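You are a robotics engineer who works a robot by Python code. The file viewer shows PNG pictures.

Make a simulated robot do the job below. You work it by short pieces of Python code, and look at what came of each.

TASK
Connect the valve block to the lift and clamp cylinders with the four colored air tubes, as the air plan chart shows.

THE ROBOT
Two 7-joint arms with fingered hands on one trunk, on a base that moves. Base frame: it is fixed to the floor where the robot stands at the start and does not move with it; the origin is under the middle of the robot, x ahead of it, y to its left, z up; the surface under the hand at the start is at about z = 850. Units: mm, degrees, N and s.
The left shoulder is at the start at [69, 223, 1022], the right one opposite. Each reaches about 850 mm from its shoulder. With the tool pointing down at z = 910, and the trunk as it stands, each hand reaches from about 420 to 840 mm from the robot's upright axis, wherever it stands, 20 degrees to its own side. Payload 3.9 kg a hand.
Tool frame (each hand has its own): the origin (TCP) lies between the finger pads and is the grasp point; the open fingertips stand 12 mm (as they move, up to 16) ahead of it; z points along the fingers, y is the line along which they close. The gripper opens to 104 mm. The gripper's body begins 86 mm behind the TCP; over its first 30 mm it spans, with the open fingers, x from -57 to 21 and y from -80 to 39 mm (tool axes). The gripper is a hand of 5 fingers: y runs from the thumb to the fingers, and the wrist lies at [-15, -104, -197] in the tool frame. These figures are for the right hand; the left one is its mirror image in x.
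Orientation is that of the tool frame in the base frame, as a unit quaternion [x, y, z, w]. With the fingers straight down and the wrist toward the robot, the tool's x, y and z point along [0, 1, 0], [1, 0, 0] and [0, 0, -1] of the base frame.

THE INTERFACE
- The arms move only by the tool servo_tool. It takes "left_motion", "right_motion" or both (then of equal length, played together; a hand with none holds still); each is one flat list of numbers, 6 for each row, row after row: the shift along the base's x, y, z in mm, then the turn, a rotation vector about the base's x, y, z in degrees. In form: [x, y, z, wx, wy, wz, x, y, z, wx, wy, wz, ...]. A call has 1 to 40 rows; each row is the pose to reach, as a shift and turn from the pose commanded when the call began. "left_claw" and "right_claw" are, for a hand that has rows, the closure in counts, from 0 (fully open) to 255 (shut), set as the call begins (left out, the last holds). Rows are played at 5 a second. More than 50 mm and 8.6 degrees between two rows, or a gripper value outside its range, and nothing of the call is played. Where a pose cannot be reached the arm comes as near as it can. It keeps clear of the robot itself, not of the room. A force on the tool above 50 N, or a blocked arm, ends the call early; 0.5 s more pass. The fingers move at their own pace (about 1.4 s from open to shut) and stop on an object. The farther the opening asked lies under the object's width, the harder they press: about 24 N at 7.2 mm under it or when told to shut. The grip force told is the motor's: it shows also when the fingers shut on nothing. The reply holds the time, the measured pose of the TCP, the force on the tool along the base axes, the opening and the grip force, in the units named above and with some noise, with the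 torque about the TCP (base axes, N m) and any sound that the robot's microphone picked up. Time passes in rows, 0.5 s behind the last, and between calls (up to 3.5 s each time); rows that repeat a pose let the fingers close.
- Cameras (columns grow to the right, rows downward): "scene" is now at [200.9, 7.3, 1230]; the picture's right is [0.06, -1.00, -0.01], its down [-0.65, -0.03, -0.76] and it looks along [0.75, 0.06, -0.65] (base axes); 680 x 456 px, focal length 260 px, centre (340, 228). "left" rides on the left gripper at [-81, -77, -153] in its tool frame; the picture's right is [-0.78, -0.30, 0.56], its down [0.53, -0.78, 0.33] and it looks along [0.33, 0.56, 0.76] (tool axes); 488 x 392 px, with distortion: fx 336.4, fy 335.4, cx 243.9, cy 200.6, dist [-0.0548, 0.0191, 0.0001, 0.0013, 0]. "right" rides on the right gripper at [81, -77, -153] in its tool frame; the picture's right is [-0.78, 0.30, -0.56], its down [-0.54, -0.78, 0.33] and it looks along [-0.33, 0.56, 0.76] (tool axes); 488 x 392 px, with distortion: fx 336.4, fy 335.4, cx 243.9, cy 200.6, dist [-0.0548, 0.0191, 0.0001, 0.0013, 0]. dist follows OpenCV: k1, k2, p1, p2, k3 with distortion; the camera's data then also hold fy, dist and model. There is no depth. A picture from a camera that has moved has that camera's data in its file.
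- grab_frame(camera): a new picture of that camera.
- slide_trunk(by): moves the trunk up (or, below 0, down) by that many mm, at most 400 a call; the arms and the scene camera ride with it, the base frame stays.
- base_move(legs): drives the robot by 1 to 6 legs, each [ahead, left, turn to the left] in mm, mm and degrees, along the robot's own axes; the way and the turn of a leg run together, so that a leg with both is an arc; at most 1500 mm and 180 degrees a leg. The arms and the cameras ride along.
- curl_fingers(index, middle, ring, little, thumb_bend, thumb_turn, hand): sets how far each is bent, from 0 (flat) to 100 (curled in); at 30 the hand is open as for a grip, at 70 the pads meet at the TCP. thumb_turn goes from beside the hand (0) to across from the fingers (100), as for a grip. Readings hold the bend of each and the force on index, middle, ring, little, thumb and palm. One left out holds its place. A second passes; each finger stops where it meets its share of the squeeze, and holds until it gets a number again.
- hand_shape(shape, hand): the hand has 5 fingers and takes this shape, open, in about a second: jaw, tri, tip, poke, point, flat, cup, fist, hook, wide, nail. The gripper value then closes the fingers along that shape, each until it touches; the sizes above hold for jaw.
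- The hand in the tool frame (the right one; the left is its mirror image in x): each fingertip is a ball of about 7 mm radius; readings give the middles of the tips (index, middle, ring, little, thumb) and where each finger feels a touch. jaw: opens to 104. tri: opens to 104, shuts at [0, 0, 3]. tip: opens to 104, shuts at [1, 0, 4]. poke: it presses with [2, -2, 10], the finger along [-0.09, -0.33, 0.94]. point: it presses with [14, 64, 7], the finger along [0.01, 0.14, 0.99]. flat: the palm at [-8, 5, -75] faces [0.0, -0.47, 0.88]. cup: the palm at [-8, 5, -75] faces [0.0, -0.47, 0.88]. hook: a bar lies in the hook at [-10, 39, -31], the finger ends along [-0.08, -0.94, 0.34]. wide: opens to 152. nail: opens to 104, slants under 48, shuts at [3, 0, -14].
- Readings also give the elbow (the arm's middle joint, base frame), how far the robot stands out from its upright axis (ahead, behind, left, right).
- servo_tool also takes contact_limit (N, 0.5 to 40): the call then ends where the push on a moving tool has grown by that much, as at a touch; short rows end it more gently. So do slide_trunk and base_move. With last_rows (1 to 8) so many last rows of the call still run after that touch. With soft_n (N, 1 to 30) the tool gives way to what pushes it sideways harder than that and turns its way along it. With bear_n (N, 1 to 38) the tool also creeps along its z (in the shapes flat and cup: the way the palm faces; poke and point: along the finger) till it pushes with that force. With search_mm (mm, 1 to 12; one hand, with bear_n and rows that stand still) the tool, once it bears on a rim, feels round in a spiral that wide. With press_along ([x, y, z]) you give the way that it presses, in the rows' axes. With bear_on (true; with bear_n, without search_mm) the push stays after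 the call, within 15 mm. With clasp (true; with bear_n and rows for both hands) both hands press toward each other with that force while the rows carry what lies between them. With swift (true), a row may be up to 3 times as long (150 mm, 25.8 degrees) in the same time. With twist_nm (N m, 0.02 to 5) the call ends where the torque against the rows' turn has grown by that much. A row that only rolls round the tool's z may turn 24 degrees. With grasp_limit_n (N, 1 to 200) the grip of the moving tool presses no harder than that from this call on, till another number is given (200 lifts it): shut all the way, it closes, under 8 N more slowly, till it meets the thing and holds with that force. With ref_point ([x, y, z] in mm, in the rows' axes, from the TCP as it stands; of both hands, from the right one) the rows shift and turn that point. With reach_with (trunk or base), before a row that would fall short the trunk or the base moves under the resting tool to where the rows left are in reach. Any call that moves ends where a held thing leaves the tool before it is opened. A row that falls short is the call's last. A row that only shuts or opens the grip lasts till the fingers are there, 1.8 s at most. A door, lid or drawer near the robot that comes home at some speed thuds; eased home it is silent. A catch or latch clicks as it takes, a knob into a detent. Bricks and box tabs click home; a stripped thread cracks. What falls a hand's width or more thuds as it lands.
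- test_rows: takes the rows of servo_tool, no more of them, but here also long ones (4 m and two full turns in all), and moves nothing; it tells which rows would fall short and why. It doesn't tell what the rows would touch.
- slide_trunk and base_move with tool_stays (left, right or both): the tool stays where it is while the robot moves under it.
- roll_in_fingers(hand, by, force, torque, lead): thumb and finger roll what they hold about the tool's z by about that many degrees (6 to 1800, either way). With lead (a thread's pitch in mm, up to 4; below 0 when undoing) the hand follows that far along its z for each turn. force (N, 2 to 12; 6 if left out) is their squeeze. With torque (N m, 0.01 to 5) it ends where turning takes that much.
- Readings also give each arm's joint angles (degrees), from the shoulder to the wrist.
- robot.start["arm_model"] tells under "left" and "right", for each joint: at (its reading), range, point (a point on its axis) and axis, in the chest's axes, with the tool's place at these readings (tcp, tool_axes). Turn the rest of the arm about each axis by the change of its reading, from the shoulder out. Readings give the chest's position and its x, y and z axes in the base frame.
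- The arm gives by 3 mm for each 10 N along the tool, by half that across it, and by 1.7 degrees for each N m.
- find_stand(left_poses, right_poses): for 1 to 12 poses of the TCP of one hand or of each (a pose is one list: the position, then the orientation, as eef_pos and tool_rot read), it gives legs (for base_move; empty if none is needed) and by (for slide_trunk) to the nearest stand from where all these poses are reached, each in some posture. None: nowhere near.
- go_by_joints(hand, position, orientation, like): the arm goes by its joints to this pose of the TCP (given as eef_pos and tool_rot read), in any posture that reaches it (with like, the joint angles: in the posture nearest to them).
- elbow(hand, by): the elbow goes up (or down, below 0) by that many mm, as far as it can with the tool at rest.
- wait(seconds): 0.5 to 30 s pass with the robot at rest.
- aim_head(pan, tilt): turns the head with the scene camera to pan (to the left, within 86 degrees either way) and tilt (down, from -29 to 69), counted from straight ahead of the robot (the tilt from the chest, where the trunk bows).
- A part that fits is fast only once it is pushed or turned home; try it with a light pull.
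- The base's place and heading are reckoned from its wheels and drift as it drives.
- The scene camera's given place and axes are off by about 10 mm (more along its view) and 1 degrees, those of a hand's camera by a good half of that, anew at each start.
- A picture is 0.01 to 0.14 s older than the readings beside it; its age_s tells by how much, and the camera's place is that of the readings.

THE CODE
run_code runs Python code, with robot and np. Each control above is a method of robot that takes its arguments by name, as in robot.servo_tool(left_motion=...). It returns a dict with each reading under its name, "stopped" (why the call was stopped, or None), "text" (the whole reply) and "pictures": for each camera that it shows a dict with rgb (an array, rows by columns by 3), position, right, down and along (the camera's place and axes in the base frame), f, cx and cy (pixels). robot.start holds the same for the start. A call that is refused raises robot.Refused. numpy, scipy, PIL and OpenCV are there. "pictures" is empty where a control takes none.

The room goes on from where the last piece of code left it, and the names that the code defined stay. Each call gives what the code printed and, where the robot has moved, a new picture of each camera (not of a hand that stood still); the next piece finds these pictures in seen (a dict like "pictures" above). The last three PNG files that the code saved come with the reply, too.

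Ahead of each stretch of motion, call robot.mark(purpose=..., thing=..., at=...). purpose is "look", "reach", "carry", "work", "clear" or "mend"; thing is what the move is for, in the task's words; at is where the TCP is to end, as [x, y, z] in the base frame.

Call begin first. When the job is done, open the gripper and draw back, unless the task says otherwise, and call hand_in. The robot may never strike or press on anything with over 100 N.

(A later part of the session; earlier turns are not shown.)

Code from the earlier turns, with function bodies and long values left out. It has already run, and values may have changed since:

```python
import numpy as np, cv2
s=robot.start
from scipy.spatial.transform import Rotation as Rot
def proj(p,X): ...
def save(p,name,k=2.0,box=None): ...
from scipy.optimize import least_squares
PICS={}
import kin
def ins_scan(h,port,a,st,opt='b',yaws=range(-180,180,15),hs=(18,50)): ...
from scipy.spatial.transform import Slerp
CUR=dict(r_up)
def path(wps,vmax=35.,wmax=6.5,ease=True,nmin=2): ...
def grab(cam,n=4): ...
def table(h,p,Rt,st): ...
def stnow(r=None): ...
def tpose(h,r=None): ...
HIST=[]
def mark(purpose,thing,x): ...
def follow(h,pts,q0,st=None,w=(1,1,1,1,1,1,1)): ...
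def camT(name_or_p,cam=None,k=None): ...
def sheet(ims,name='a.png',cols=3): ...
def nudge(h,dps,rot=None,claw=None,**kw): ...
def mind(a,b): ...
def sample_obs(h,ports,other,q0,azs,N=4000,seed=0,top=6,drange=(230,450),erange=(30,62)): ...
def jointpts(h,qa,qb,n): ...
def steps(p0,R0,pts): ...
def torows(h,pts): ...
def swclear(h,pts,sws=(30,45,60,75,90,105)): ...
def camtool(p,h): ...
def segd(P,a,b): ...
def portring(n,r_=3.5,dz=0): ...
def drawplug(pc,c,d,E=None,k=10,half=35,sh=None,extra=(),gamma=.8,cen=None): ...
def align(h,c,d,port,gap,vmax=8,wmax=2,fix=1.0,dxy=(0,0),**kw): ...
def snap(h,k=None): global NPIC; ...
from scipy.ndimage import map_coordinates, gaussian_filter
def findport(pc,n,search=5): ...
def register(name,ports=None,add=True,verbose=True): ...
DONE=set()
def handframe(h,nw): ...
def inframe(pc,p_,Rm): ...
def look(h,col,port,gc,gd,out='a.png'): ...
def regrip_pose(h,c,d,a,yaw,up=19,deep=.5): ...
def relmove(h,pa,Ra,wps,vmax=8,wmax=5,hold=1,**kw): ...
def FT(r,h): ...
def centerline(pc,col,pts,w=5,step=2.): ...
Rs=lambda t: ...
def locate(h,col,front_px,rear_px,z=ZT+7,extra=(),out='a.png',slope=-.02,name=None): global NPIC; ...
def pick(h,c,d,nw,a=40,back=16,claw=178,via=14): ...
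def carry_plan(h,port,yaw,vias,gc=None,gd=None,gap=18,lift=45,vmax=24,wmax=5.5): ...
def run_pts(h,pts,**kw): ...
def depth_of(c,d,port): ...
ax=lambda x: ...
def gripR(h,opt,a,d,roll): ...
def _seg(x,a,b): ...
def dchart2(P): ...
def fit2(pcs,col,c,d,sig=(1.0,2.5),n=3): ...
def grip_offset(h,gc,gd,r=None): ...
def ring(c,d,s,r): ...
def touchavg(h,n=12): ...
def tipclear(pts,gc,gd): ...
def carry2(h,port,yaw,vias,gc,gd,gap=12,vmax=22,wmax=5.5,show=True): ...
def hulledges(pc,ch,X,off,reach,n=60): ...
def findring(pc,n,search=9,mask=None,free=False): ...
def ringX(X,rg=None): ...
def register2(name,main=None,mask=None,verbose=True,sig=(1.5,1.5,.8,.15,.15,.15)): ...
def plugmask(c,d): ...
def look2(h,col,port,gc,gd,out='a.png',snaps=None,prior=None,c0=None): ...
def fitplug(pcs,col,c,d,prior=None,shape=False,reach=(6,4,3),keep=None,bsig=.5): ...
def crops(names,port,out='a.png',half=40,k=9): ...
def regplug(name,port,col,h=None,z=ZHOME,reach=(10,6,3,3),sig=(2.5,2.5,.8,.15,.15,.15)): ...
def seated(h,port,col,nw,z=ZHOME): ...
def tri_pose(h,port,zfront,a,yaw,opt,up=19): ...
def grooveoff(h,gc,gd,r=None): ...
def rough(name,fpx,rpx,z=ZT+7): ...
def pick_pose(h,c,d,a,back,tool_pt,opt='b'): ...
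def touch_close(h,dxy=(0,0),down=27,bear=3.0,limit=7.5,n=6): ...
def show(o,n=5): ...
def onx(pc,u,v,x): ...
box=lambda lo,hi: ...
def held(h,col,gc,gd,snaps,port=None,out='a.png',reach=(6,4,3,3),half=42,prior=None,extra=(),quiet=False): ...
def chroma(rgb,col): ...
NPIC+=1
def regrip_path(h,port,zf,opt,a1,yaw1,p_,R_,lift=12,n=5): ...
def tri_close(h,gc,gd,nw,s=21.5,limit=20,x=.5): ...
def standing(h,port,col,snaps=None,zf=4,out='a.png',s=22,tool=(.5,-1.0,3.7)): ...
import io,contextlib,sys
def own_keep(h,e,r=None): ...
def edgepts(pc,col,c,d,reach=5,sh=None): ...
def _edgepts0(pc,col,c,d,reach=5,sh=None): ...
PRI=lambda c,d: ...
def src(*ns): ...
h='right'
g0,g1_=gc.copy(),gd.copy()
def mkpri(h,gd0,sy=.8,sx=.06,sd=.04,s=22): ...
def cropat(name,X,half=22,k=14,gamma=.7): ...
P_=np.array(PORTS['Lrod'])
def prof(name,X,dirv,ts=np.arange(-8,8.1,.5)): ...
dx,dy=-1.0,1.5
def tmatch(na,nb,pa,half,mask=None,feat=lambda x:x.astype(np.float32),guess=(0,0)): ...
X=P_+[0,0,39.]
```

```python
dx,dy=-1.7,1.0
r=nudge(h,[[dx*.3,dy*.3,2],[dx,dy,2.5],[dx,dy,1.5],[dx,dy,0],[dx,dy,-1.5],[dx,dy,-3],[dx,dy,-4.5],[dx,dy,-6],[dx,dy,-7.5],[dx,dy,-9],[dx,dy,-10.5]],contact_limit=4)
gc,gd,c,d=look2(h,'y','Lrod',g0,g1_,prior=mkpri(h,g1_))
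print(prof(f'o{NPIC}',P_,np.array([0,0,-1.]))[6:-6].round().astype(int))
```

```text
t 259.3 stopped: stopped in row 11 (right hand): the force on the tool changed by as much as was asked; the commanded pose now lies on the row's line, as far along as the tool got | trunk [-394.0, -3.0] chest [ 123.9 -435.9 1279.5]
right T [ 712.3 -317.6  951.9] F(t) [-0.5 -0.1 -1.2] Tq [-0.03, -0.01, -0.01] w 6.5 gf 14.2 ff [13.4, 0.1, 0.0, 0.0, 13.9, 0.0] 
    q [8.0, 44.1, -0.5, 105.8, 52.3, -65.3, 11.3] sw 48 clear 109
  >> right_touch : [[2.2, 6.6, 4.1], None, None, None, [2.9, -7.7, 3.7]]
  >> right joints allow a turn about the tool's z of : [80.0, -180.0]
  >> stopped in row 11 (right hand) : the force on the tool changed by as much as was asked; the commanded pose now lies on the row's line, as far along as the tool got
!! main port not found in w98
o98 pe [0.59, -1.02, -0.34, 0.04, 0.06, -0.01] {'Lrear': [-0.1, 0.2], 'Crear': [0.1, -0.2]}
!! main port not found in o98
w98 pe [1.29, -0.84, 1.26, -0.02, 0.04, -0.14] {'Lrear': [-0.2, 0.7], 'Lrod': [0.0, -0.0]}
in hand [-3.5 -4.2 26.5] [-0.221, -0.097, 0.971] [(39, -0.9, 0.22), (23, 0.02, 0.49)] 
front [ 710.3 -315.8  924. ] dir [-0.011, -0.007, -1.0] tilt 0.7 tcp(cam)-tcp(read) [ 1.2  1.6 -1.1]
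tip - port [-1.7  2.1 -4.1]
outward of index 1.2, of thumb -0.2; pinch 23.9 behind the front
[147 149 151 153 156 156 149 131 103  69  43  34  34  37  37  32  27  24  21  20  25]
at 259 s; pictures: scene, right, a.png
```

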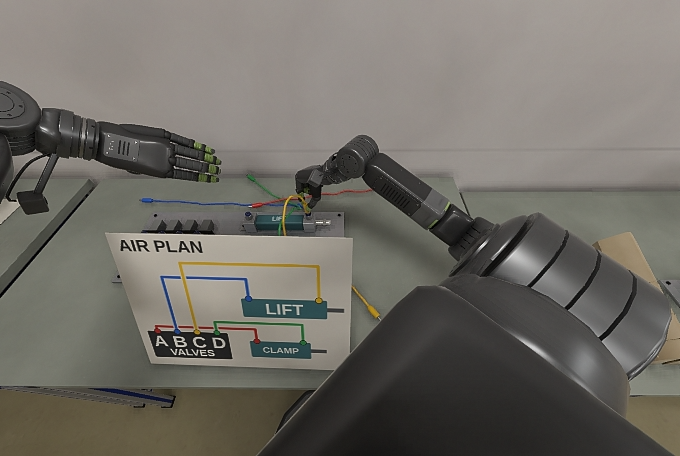

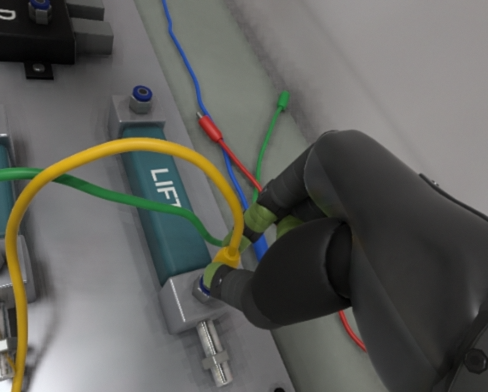

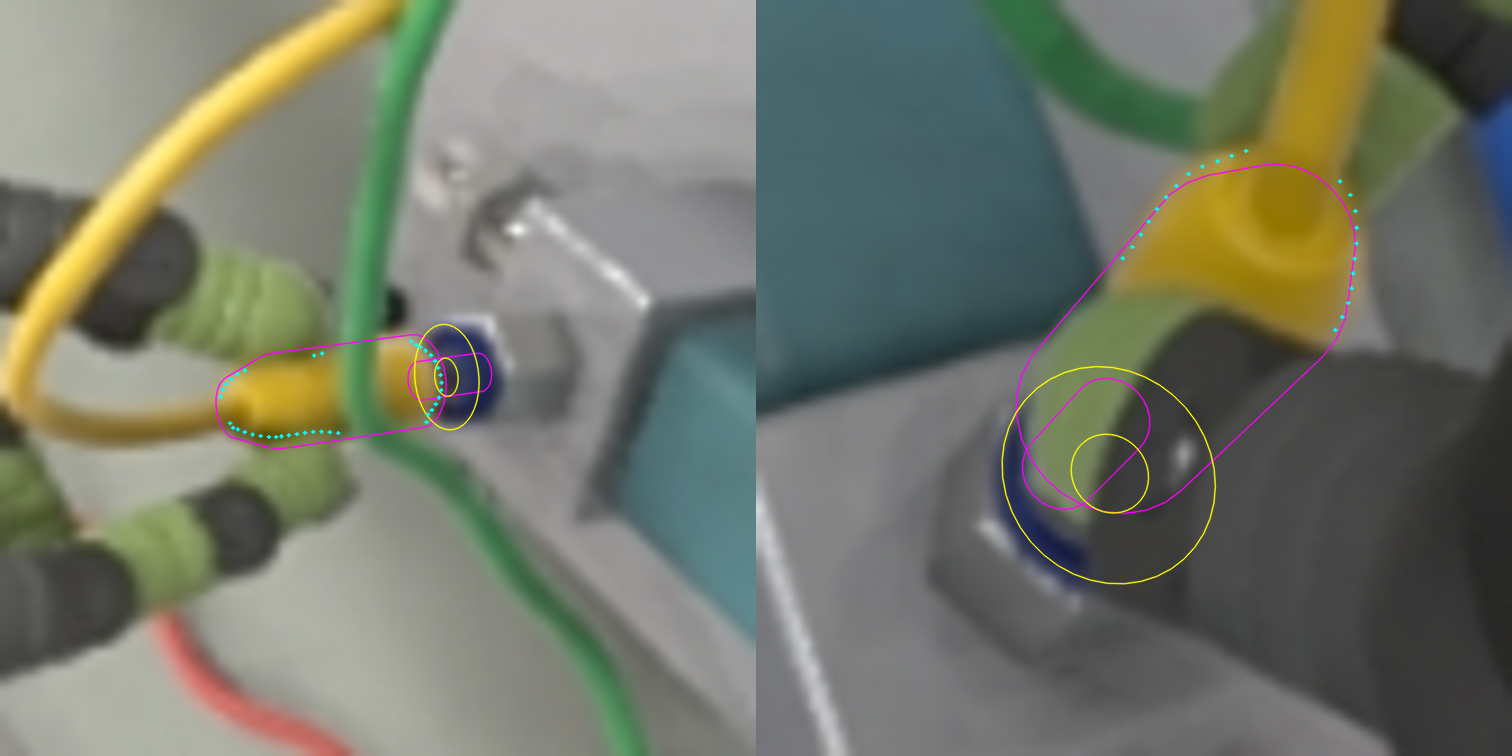

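```python
p_,R_=tpose(h)
mark('work','press the yellow plug home in the lift cylinder rod-end port',p_+[1.3,-1.5,-9])
zs=(1.5,3.5,6,8.5,11,13.5,16,18.5,21,23,24.5,25.5,26,26,26,26)
r=nudge(h,[[1.3*min(1,z/6),-1.4*min(1,z/6),-z] for z in zs],claw=255,grasp_limit_n=200)
print(r['right_fingertips'][0],r['right_fingertips'][4], FT(r,h))
sn=snap(h)
gc,gd,im=seated(h,'Lrod','y',sn[1]); im2=regplug(sn[0],'Lrod','y')
sheet([im2,im],'a.png')
```

```text
t 262.6 stopped: None | trunk [-394.0, -3.0] chest [ 120.4 -436.  1279.2]
right T [ 714.3 -319.3  941.4] F(t) [-2.3 -1.8 23.4] Tq [0.0, 0.11, 0.04] w 6.0 gf 25.0 ff [25.2, 0.0, 0.0, 0.0, 28.6, 0.1] 
    q [6.6, 43.6, -0.3, 104.0, 52.6, -62.1, 9.1] sw 48 clear 110
  >> left_mean force : [-0.28, 0.1, 0.2]
  >> right_mean force : [-1.0, -2.22, 23.45]
  >> right_touch : [[2.4, 5.4, 3.5], None, None, None, [5.8, -7.6, 3.4]]
  >> right joints allow a turn about the tool's z of : [90.0, -170.0]
  >> heard : snap
[1.2, 8.3, 4.6] [7.8, -10.7, 2.2] [-1.8 -1.6 23.4]
w99 pe [0.32, 1.57, -0.1, -0.01, -0.0, 0.01, -0.48] 25 0.09
in hand [-1.6 -2.  23.5] [-0.226, -0.108, 0.968] pinch pt [ 2.3 -0.1  7. ]
outward of index 2.5, of thumb -3.2; pinch 20.9 behind the front
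o99 pe [-0.09, -1.18, -0.1, 0.02, 0.01, 0.04, -0.63] 45 0.11
at 263 s; pictures: scene, right, a.png
```

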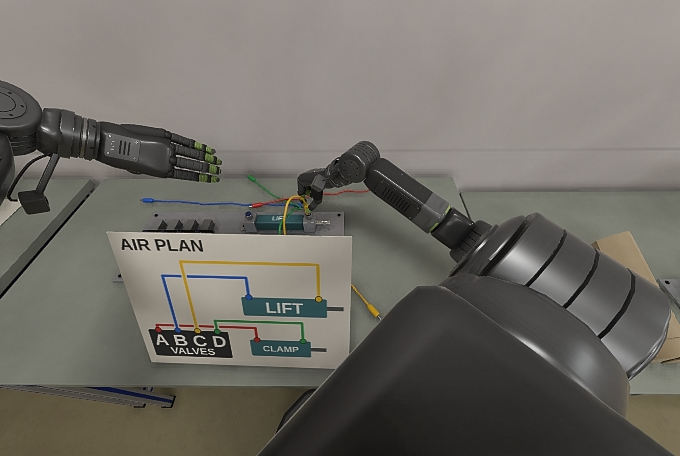

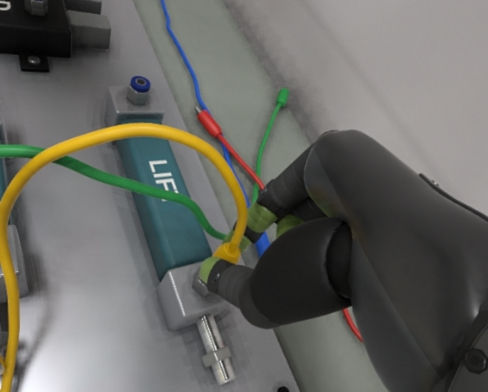

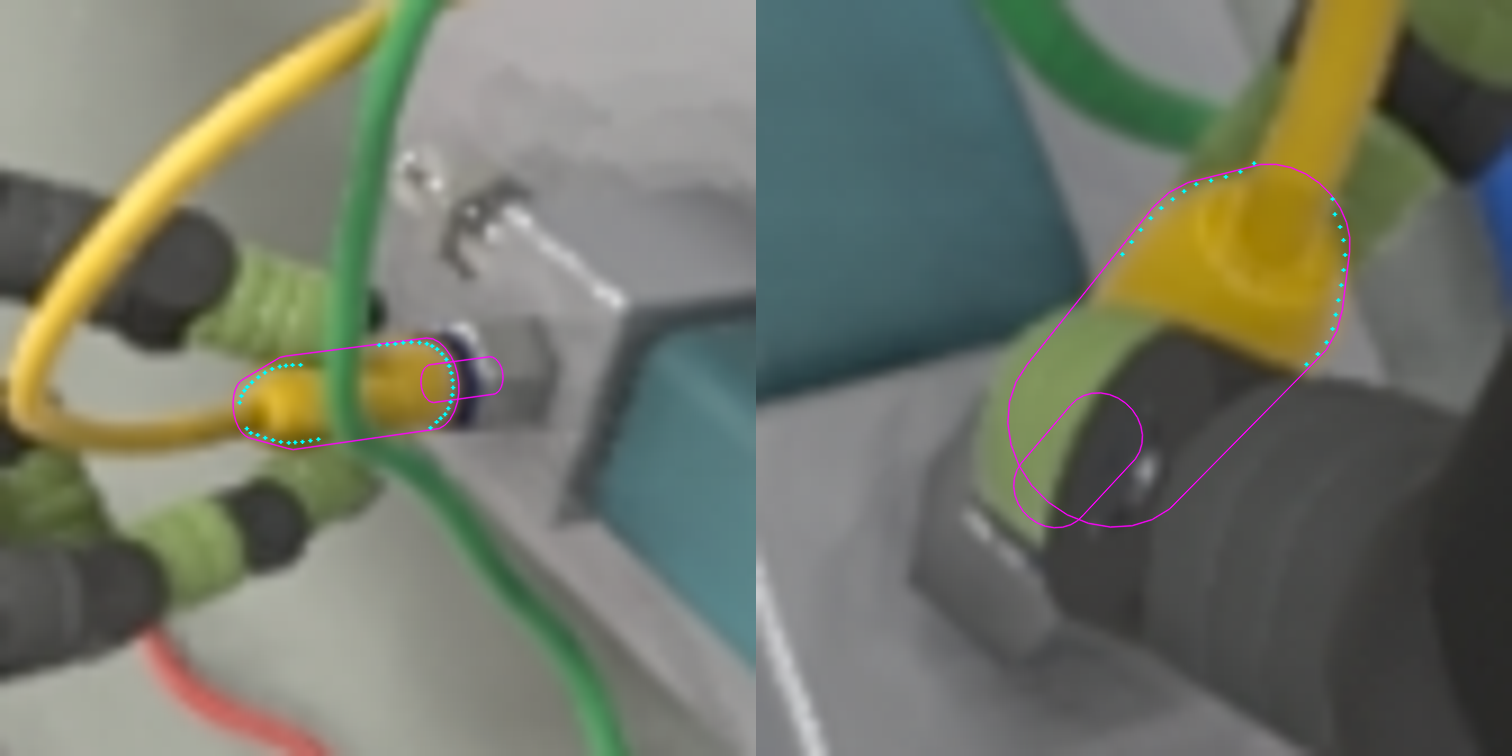

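```python
p_,R_=tpose(h)
mark('work','check the yellow plug with a light pull',p_+[0,0,6])
r=nudge(h,[[0,0,z] for z in (4,8,12,15,15,15)],claw=255,grasp_limit_n=15)
print(r['right_fingertips'][0],r['right_fingertips'][4], FT(r,h))
sn=snap(h)
gc,gd,im=seated(h,'Lrod','y',sn[1]); im2=regplug(sn[0],'Lrod','y')
sheet([im2,im],'a.png')
```

```text
t 263.9 stopped: None | trunk [-394.0, -3.0] chest [ 124.  -435.7 1278.8]
right T [ 712.7 -318.9  943. ] F(t) [ 0.4 -1.6  2.2] Tq [-0.01, -0.01, -0.03] w 5.4 gf 15.2 ff [15.1, 0.0, 0.0, 0.0, 16.4, 0.1] 
    q [7.1, 43.9, -0.6, 104.8, 52.1, -63.8, 10.3] sw 48 clear 110
  >> left_mean force : [-0.21, 0.07, 0.56]
  >> right_mean force : [0.92, -1.08, 2.38]
  >> right_touch : [[3.6, 6.0, 3.9], None, None, None, [4.3, -6.9, 3.2]]
  >> right joints allow a turn about the tool's z of : [80.0, -180.0]
[2.4, 10.3, 4.6] [6.4, -11.8, 3.3] [ 0.4 -1.4  2.4]
w100 pe [0.4, 0.99, -0.07, -0.0, -0.01, 0.01, -0.45] 26 0.14
in hand [-1.9 -1.9 25.7] [-0.223, -0.086, 0.971] pinch pt [ 1.9 -0.4  9.2]
outward of index 1.2, of thumb -2.3; pinch 22.7 behind the front
o100 pe [2.03, -0.72, -0.1, 0.03, 0.06, -0.0, -0.74] 46 0.12
at 264 s; pictures: scene, a.png
```

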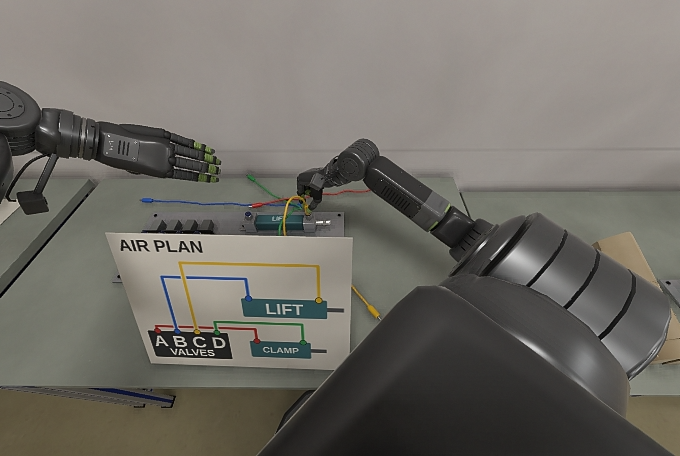

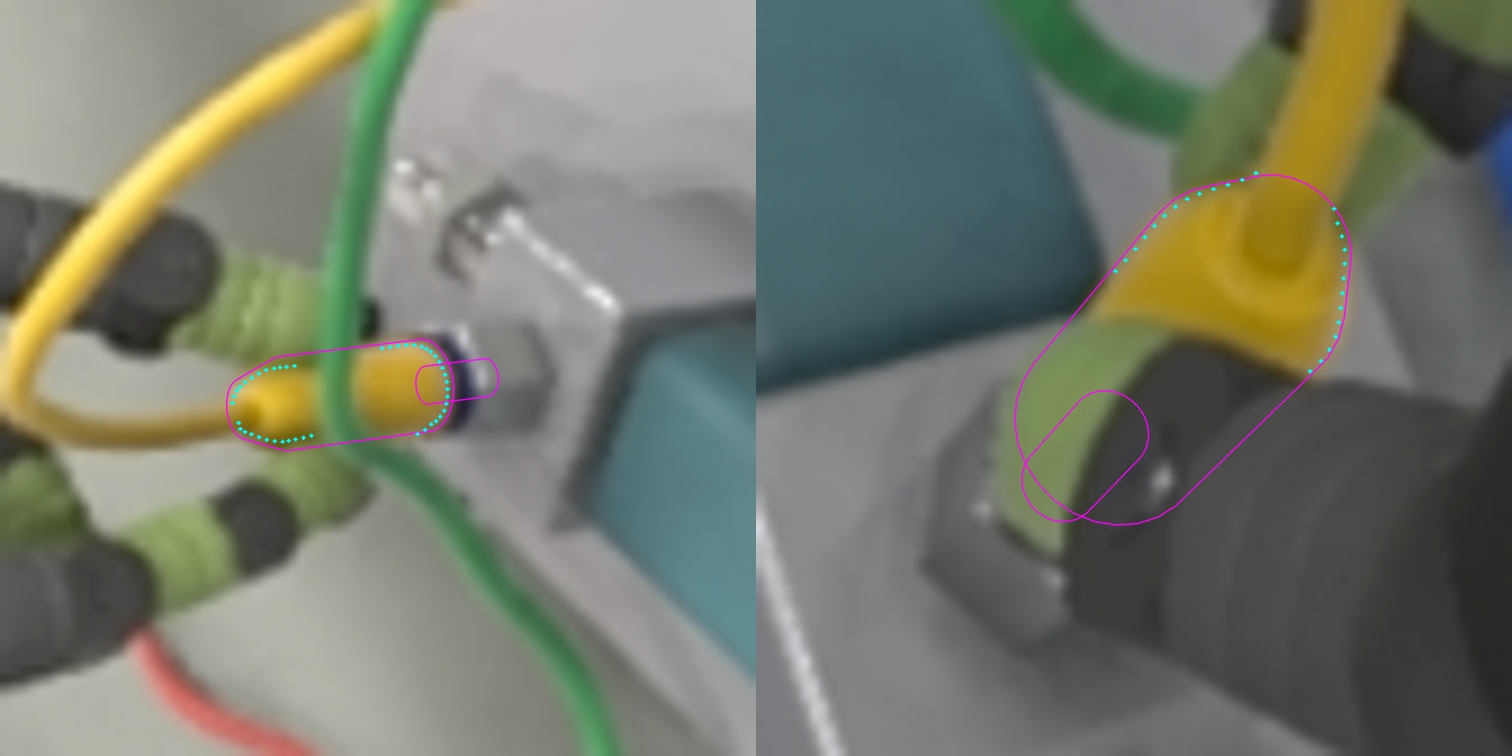

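```python
def pulltest(h,first=6,step=2.5,target=6.5,maxtot=16):
    tot=0;log=[];z0=tpose(h)[0][2]
    while tot<maxtot:
        dz=first if tot==0 else step;tot+=dz
        with contextlib.redirect_stdout(io.StringIO()): r=nudge(h,([[0,0,dz/2]] if dz>3 else [])+[[0,0,dz]]*2)
        F=FT(r,h);log.append(F[2]);print('up',tot,'rose %.1f'%(tpose(h)[0][2]-z0),'F',F,r[h+'_ft_force'],r.get('heard'),r[h+'_fingertips'][0],r[h+'_fingertips'][4])
        if r.get('heard') or min(F[2],r[h+'_ft_force'][2]+.8)<-target: break
    return r
r=pulltest(h)
sn=snap(h)
gc,gd,im=seated(h,'Lrod','y',sn[1]); im2=regplug(sn[0],'Lrod','y')
sheet([im2,im],'a.png')
```

```text
up 6 rose 2.9 F [-0.9  1.4 -7.2] [-1.4, 0.9, -7.2] None [1.0, 8.9, 4.8] [5.2, -12.3, 2.8]
w101 pe [-1.39, 0.71, -0.07, -0.01, -0.01, -0.01, -0.47] 23 0.14
in hand [-5.7 -2.4 27.4] [-0.221, -0.086, 0.971] pinch pt [-1.9 -0.9 10.8]
outward of index -0.7, of thumb -4.3; pinch 24.9 behind the front
o101 pe [1.25, -0.46, -0.02, 0.01, 0.03, 0.01, -0.67] 46 0.18
at 265 s; pictures: scene, a.png
```

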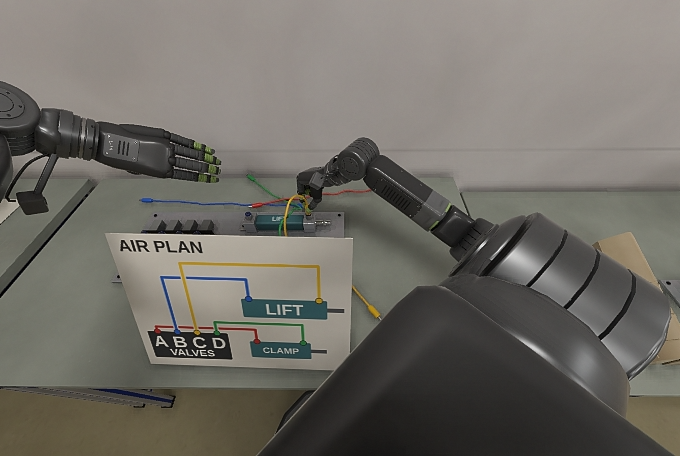

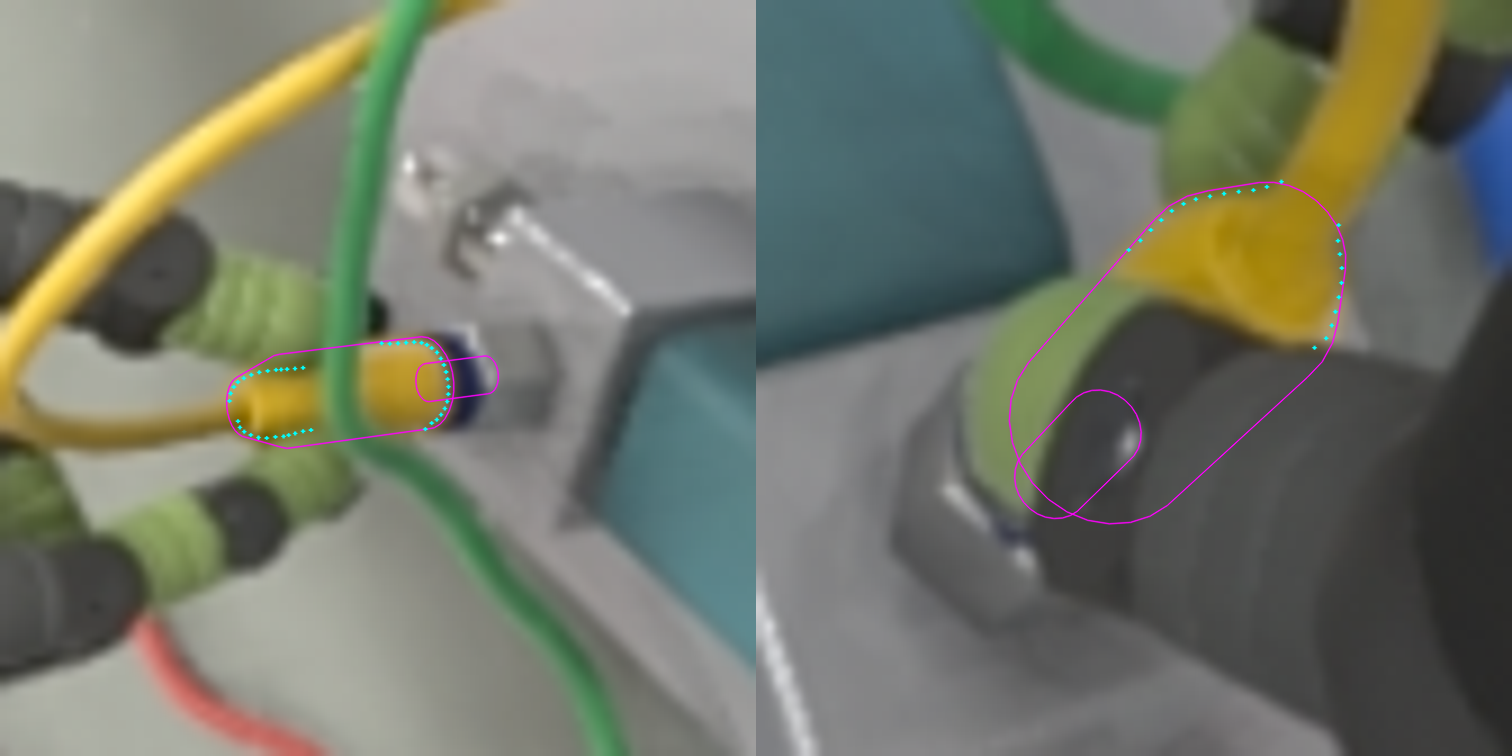

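```python
r=pulltest(h,first=2,step=1.2,target=9.3,maxtot=3)
sn=snap(h)
gc,gd,im=seated(h,'Lrod','y',sn[1]); im2=regplug(sn[0],'Lrod','y')
sheet([im2,im],'a.png')
```

```text
up 2 rose 0.5 F [-0.5 -0.1 -9.9] [-0.4, -0.3, -9.9] None [1.0, 9.6, 4.0] [7.1, -12.1, 3.1]
w102 pe [-2.2, -0.54, -0.07, 0.01, -0.01, -0.0, -0.49] 21 0.09
in hand [-6.3 -1.9 28.8] [-0.221, -0.085, 0.971] pinch pt [-2.5 -0.5 12.3]
outward of index -0.8, of thumb -6.4; pinch 26.9 behind the front
o102 pe [1.34, -0.31, -0.01, 0.01, 0.03, -0.02, -0.68] 46 0.19
at 266 s; pictures: scene, a.png
```

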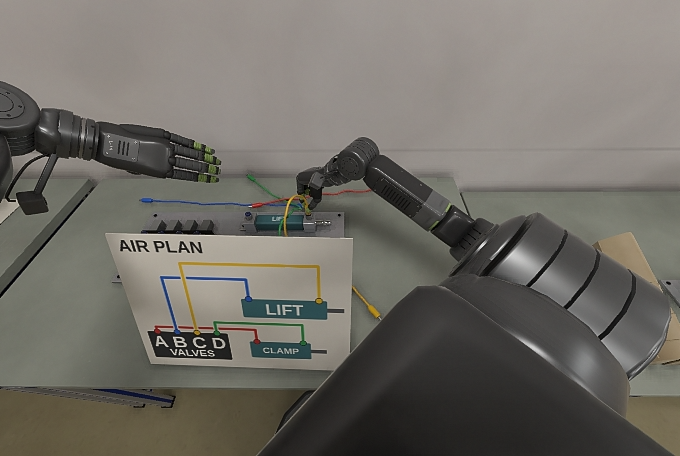

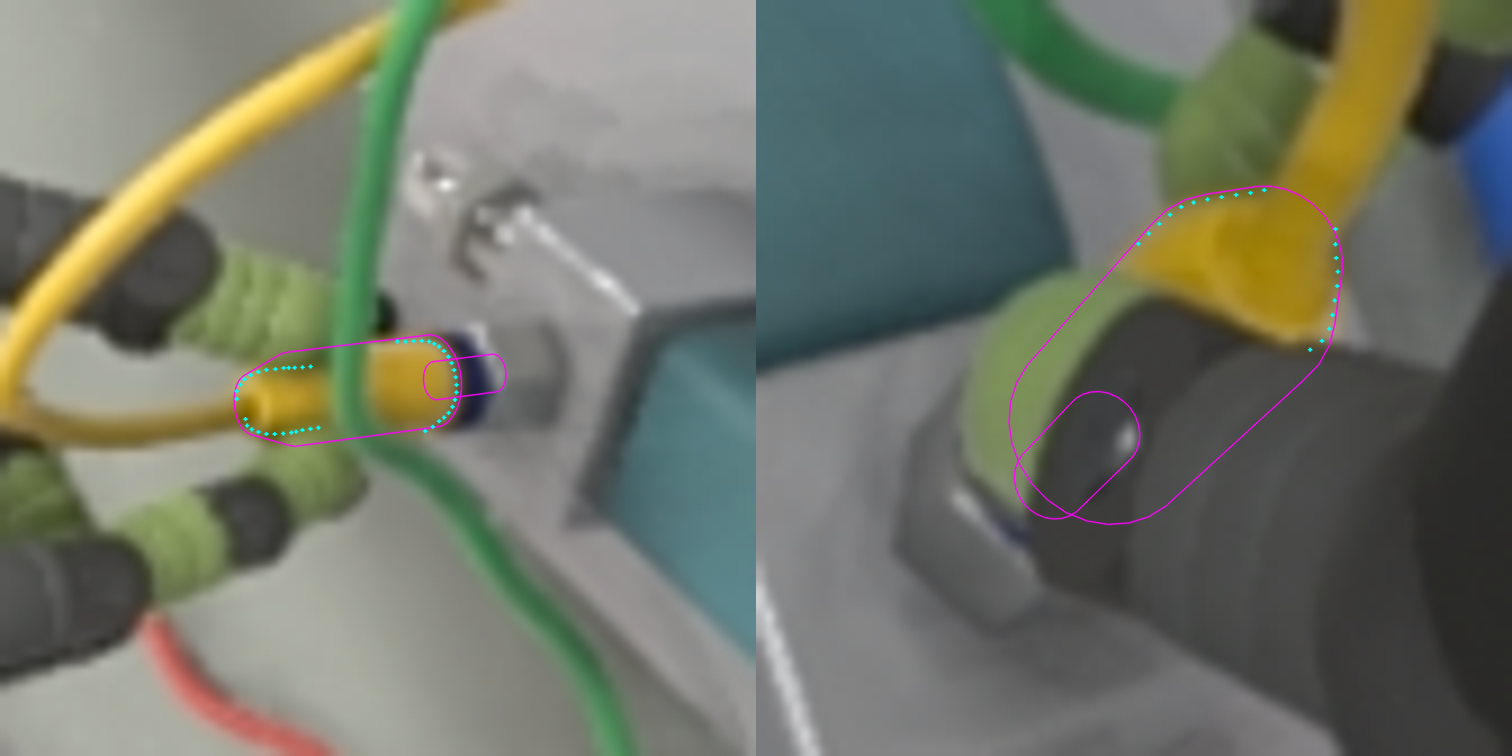

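```python
DONE.add('Lrod')
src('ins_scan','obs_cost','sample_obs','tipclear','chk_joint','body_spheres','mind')
st=stnow()
for a in (40,48):
    print('a',a);ins_scan(h,'Crear',a,st,'b')
```

```text
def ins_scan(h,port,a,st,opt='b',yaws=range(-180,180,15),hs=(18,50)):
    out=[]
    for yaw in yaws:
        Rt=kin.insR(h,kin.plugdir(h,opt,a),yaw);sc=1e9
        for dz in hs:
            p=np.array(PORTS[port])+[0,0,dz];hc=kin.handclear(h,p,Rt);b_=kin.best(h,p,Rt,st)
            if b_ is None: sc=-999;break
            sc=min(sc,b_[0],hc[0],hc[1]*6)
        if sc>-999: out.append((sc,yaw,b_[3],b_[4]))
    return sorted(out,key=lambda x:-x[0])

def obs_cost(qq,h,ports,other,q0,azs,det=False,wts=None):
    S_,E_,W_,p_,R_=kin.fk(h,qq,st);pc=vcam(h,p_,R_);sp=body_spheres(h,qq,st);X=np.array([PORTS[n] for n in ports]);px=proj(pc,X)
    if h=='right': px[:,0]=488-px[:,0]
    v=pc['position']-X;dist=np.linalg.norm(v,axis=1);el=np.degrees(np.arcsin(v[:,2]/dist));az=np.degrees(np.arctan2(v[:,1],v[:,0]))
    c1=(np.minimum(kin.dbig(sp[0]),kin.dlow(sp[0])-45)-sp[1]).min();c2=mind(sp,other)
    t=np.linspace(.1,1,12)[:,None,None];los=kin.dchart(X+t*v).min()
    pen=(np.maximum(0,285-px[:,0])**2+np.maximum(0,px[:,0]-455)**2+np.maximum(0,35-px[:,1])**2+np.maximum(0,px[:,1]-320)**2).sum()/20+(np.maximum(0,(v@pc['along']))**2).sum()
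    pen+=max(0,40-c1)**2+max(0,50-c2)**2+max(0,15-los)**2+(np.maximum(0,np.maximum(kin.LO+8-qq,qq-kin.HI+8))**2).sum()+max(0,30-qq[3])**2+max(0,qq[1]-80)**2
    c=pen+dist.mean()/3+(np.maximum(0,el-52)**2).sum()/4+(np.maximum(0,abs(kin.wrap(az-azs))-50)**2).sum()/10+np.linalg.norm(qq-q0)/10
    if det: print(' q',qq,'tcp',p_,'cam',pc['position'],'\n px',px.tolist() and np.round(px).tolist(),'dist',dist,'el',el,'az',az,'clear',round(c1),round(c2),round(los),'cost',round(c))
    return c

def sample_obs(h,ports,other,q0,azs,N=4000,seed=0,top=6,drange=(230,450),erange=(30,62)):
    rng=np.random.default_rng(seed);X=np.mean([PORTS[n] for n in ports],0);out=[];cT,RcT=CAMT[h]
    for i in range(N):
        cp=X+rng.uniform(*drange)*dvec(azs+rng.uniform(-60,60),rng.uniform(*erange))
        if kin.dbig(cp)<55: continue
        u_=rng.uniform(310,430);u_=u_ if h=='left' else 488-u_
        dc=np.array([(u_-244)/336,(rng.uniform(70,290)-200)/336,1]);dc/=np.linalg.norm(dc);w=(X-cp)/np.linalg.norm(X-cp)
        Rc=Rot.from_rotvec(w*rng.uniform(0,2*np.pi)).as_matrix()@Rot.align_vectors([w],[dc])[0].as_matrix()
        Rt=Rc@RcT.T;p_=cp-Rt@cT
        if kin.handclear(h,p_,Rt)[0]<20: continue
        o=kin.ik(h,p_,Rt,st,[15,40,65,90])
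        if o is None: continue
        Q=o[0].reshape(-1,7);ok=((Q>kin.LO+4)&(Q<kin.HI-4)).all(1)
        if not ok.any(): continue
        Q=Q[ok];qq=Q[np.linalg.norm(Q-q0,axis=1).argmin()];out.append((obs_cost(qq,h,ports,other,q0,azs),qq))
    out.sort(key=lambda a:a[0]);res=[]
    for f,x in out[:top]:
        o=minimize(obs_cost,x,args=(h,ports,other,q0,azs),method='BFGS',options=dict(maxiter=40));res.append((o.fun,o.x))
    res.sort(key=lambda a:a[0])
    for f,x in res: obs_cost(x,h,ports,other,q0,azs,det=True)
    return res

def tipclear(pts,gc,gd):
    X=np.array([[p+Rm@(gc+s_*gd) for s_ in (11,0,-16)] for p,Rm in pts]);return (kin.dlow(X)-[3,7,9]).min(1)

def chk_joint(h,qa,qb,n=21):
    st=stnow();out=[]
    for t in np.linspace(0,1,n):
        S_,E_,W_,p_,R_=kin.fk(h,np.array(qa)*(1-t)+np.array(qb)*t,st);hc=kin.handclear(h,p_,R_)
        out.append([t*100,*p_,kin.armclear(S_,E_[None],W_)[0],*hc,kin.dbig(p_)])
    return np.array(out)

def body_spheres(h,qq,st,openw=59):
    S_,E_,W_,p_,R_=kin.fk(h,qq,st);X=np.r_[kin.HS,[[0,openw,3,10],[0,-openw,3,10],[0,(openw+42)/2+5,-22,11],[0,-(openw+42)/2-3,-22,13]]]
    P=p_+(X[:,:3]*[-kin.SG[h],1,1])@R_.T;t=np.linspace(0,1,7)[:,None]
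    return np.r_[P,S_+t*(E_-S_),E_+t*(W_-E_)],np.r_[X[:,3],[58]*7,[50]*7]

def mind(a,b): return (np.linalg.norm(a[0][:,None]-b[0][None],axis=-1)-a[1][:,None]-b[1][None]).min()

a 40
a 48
at 266 s; pictures: none, as the robot has not moved
```

```python
for a in (40,):
    for o in sorted(ins_scan(h,'Crear',a,st,'b'),key=lambda x:x[1]):
        if o[0]>0: print(a,round(o[0]),o[1],o[2],o[3].round())
ps=grab('scene',4);pcs=camT(ps,'scene')
rR=np.array([868,-656,856.2]);print(proj(pcs,rR),proj(pcs,np.array([777,-128,856.2])))
save(ps,'a.png',2.5)
Rp=kin.pickR(h,'b',40,[0,-1,0]);pp=np.array([868,-640,856.]);print(kin.handclear(h,pp,Rp),kin.best(h,pp,Rp,st))
t=table(h,pp,Rp,st);print(np.c_[kin.SW,t[0][:,0],t[1][:,0]].round())
```

```text
40 60 -180 75.0 [ 58.  38. -66.  60. 127. -68. -25.]
40 32 -165 112.5 [  78.   26. -112.   39.  -15.   80.  130.]
40 38 120 90.0 [ 55.  58. -83. 110.  13. -27. 124.]
40 60 135 52.5 [ 21.  41. -28. 101.  66. -43.  39.]
40 60 150 30.0 [ 22.  25. -10.  90.  74. -68.  11.]
40 60 165 45.0 [ 35.  33. -27.  76.  94. -70.  -4.]
[[415.8 191.1]] [[251.5 210.1]]
(np.float64(9.0), np.float64(27.55199700012122)) (np.float64(60.0), np.float64(75.50270506284397), np.float64(42.09949214174313), np.float64(7.5), array([ 16.2,  19.1,  32.8,  75.3, -35.1, -66.2,   1.7]), array([ 465.8, -573.5,  988.4]))
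[[   0.   55.   19.   16.   38.   75.  -39.  -63.   -3.]
 [   8.   60.   16.   19.   33.   75.  -35.  -66.    2.]
 [  15.   60.   14.   23.   28.   75.  -31.  -69.    6.]
 [  22.   60.   12.   27.   22.   75.  -27.  -71.   10.]
 [  30.   60.   10.   31.   17.   75.  -22.  -73.   15.]
 [  38.   60.    9.   35.   12.   75.  -18.  -75.   20.]
 [  45.   60.    8.   40.    6.   75.  -13.  -76.   24.]
 [  52.   60.    8.   44.    0.   75.   -8.  -77.   29.]
 [  60.   60.    8.   48.   -6.   75.   -4.  -77.   34.]
 [  68.   60.    9.   53.  -13.   75.    1.  -77.   39.]
 [  75.   60.   11.   57.  -21.   75.    6.  -77.   44.]
 [  82.   60.   15.   61.  -30.   75.   10.  -76.   49.]
 [  90.   60.   20.   65.  -41.   75.   15.  -75.   53.]
 [  98.   60.   28.   68.  -54.   75.   20.  -74.   58.]
 [ 105.   60.   39.   70.  -71.   75.   24.  -72.   63.]
 [ 112.   60.   52.   70.  -89.   75.   29.  -70.   67.]
 [ 120.   60.   65.   70. -107.   75.   33.  -68.   71.]
 [ 128.   60.   76.   68. -123.   75.   37.  -65.   76.]
 [ 135.   30.   85.   65. -137.   75.   41.  -62.   80.]
 [ 142.   -4.   90.   62. -148.   75.   45.  -59.   84.]
 [ 150.  -33.   94.   58. -158.   75.   48.  -55.   88.]
 [ 158.  -57.   97.   54. -166.   75.   52.  -52.   92.]
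 [ 165.  -78.   98.   49. -173.   75.   55.  -48.   95.]
 [ 172.  -97.   99.   45. -179.   75.   59.  -44.   99.]
 [ 180.  -83.   98.   40.  175.   75.   62.  -40.  102.]]
at 266 s; pictures: a.png
```

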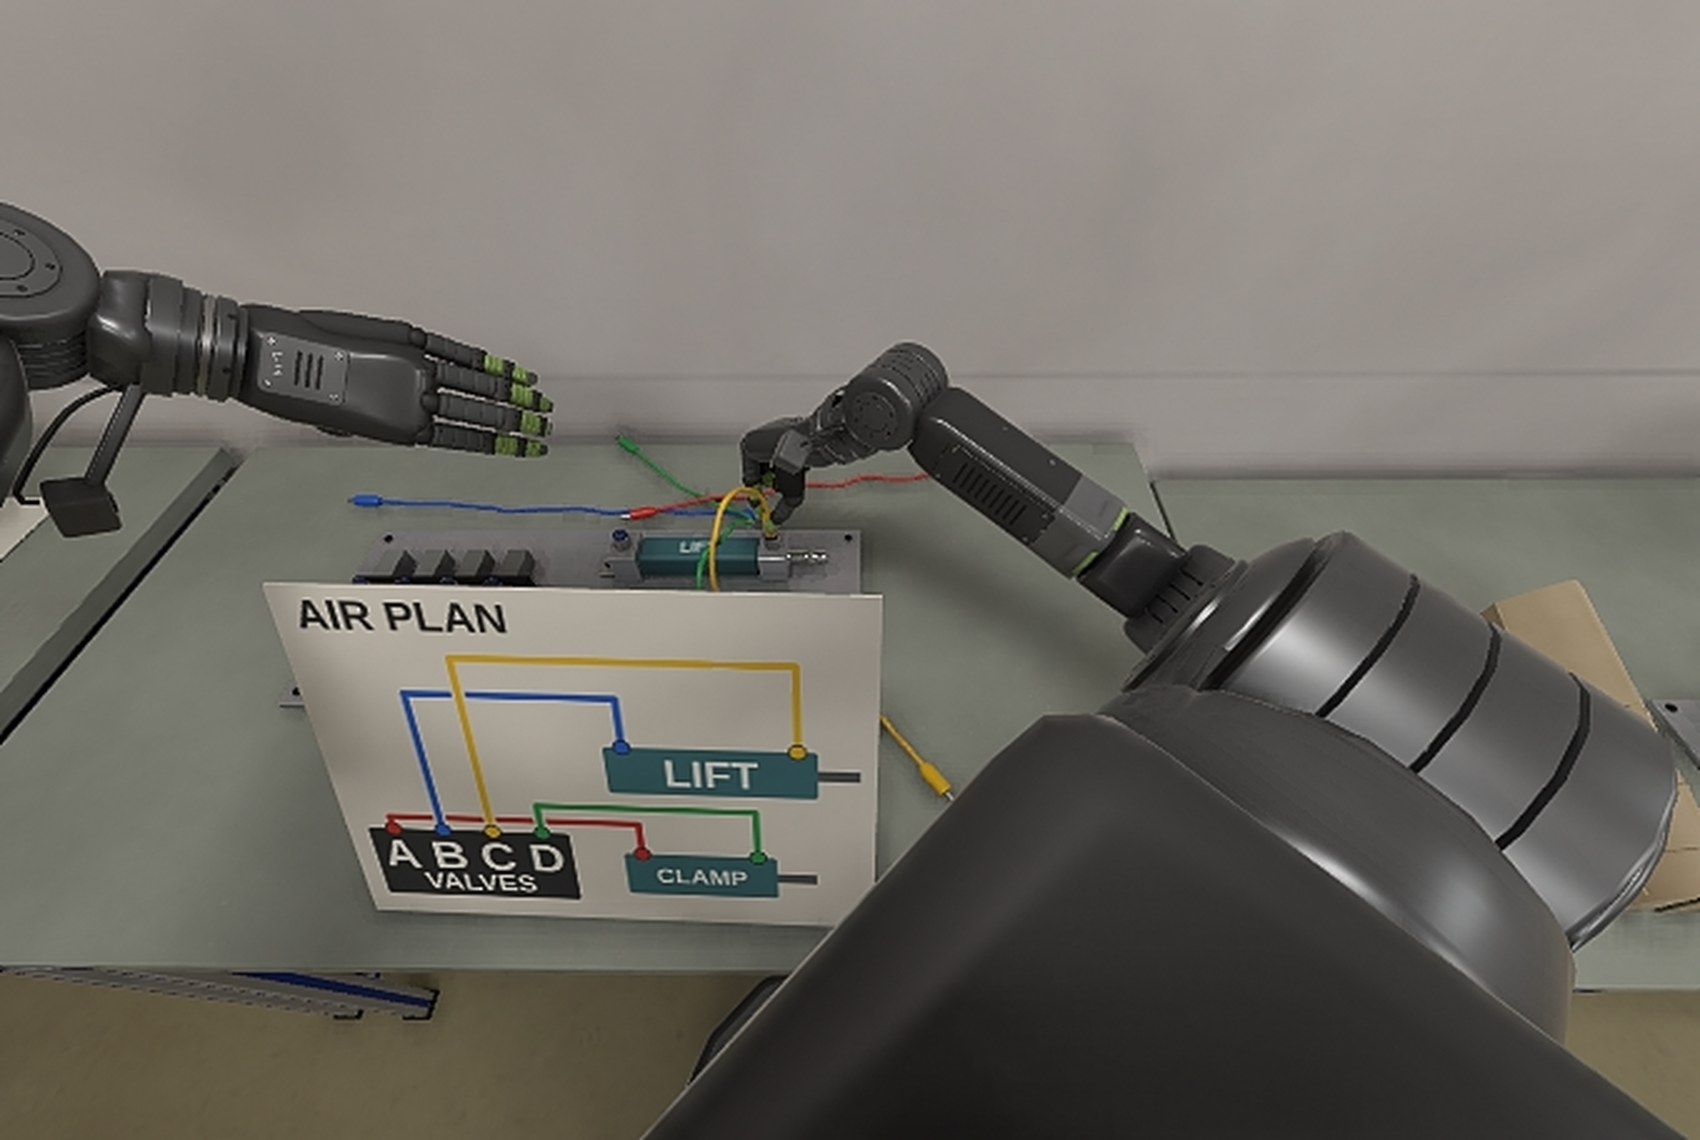

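```python
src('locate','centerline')
p0,R0=tpose(h);print(R0.round(2))
Rp=kin.pickR(h,'b',40,[0,-1,0]);pinch=np.array([866,-640,856.2]);ph=pinch+[-14,0,42]
back=np.array([.75,-.66,0])
sl=Slerp([0,1],Rot.from_matrix([R0,Rp]));print(np.degrees(Rot.from_matrix(Rp@R0.T).magnitude()))
pA=p0+[0,0,-2]
pts=path([(pA,R0),(pA+back*35+[0,0,10],R0),(np.array([790,-440,975]),sl(.35).as_matrix()),(np.array([835,-580,945]),sl(.85).as_matrix()),(ph,Rp)],28,6.5)
f=follow(h,pts,CUR[h+'_joint angles']);print(len(pts));print(np.c_[f,[p for p,_ in pts]])
```

```text
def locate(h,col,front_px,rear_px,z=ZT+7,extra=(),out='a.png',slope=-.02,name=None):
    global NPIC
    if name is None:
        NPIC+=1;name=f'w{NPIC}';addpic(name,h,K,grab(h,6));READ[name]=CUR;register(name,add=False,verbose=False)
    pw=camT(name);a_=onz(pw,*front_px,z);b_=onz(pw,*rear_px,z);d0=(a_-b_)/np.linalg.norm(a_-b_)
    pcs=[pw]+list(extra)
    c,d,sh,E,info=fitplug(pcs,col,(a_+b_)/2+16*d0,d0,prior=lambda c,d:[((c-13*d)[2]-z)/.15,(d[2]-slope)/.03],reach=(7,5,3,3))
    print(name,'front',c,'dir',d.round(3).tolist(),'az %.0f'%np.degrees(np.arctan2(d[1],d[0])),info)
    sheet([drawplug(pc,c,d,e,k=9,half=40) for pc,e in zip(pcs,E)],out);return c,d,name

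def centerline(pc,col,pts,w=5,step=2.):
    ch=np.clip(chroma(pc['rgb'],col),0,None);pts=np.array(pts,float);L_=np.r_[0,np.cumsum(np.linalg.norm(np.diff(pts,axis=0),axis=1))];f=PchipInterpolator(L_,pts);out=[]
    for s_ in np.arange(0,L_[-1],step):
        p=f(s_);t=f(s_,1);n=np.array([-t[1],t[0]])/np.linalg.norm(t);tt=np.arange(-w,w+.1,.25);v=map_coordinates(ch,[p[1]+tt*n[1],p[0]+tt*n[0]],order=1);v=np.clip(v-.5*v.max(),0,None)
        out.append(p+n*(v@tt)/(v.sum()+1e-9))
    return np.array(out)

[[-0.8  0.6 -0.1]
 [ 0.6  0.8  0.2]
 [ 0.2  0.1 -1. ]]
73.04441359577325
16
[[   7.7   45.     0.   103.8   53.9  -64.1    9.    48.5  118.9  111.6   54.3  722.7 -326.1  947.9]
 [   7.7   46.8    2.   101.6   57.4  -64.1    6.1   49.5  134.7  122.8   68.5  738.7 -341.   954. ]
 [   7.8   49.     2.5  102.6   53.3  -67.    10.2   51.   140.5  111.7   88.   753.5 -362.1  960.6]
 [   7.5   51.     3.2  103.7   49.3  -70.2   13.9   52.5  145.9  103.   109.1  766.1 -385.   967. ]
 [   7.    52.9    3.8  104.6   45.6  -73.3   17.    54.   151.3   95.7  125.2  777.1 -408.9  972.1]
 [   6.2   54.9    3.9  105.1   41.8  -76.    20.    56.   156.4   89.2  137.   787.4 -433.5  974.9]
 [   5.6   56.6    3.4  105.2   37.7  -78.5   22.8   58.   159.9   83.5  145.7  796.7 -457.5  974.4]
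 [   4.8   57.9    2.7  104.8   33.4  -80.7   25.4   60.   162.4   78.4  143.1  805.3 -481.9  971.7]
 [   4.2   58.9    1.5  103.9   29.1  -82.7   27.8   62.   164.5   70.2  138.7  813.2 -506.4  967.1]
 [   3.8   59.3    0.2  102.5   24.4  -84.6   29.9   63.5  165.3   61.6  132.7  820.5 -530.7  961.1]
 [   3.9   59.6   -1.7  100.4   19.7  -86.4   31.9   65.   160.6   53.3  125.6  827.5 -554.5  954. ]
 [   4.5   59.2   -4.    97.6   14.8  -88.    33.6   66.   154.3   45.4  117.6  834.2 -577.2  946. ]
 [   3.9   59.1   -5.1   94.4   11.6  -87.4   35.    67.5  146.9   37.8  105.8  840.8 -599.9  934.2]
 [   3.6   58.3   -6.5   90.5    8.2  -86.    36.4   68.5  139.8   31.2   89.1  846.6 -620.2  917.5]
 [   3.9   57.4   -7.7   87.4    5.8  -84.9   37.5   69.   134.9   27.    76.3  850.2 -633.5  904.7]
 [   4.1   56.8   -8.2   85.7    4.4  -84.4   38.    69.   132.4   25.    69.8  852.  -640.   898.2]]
at 266 s; pictures: none, as the robot has not moved
```

```python
mark('clear','yellow tube plug',pA+back*35+[0,0,10])
r=nudge(h,[[0,0,-5],[0,0,-5]])
r=nudge(h,[[0,0,0],[0,0,0]],claw=178)
p0,R0=tpose(h)
mark('reach','red tube plug',ph)
pts=path([(p0,R0),(p0+back*35+[0,0,10],R0),(np.array([790,-440,975]),sl(.35).as_matrix()),(np.array([835,-580,945]),sl(.85).as_matrix()),(ph,Rp)],28,6.5)
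r=run_pts(h,pts)
pw=camT(grab(h,4),h);print(proj(pw,rR))
save(pw,'a.png',2)
```

```text
t 266.5 stopped: None | trunk [-394.0, -3.0] chest [ 124.9 -435.1 1278.5]
right T [ 713.1 -318.9  945.9] F(t) [ 0.7  1.1 -3.2] Tq [0.03, -0.03, 0.02] w 5.1 gf 14.4 ff [13.9, 0.0, 0.1, 0.0, 12.7, 0.0] 
    q [7.1, 44.1, -0.5, 105.5, 52.0, -64.1, 10.8] sw 48 clear 110
  >> right_touch : [[0.9, 5.1, 3.5], None, None, None, [4.9, -7.0, 3.3]]
  >> right joints allow a turn about the tool's z of : [80.0, -180.0]
t 269.2 stopped: None | trunk [-394.0, -3.0] chest [ 124.5 -434.4 1278.8]
right T [ 713.4 -319.2  946.3] F(t) [ 0.6 -0.6  1. ] Tq [-0.03, 0.0, -0.01] w 32.0 gf 0.1 ff [0.0, 0.1, 0.1, 0.1, 0.1, 0.0] 
    q [7.3, 44.1, -0.6, 105.3, 52.2, -64.3, 10.7] sw 48 clear 109
  >> left_mean force : [-0.2, 0.05, -0.08]
  >> right_mean force : [0.06, 0.14, -0.26]
  >> right joints allow a turn about the tool's z of : [80.0, -180.0]
t 272.7 stopped: None | trunk [-394.0, -3.0] chest [ 124.3 -435.3 1280.6]
right T [ 851.2 -641.1  897.2] F(t) [ 0.2 -0.2  0. ] Tq [-0.01, 0.0, 0.0] w 32.0 gf 0.0 ff [0.0, 0.0, 0.1, 0.0, 0.1, 0.1] 
    q [4.1, 57.4, -8.8, 85.4, 5.4, -83.9, 38.0] sw 70 clear 133
  >> right joints allow a turn about the tool's z of : [90.0, -110.0]
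[0.5, 23.4, 3.8] [0.2, -23.6, 3.1]
[[189.8 240.4]]
at 273 s; pictures: scene, right, a.png
```

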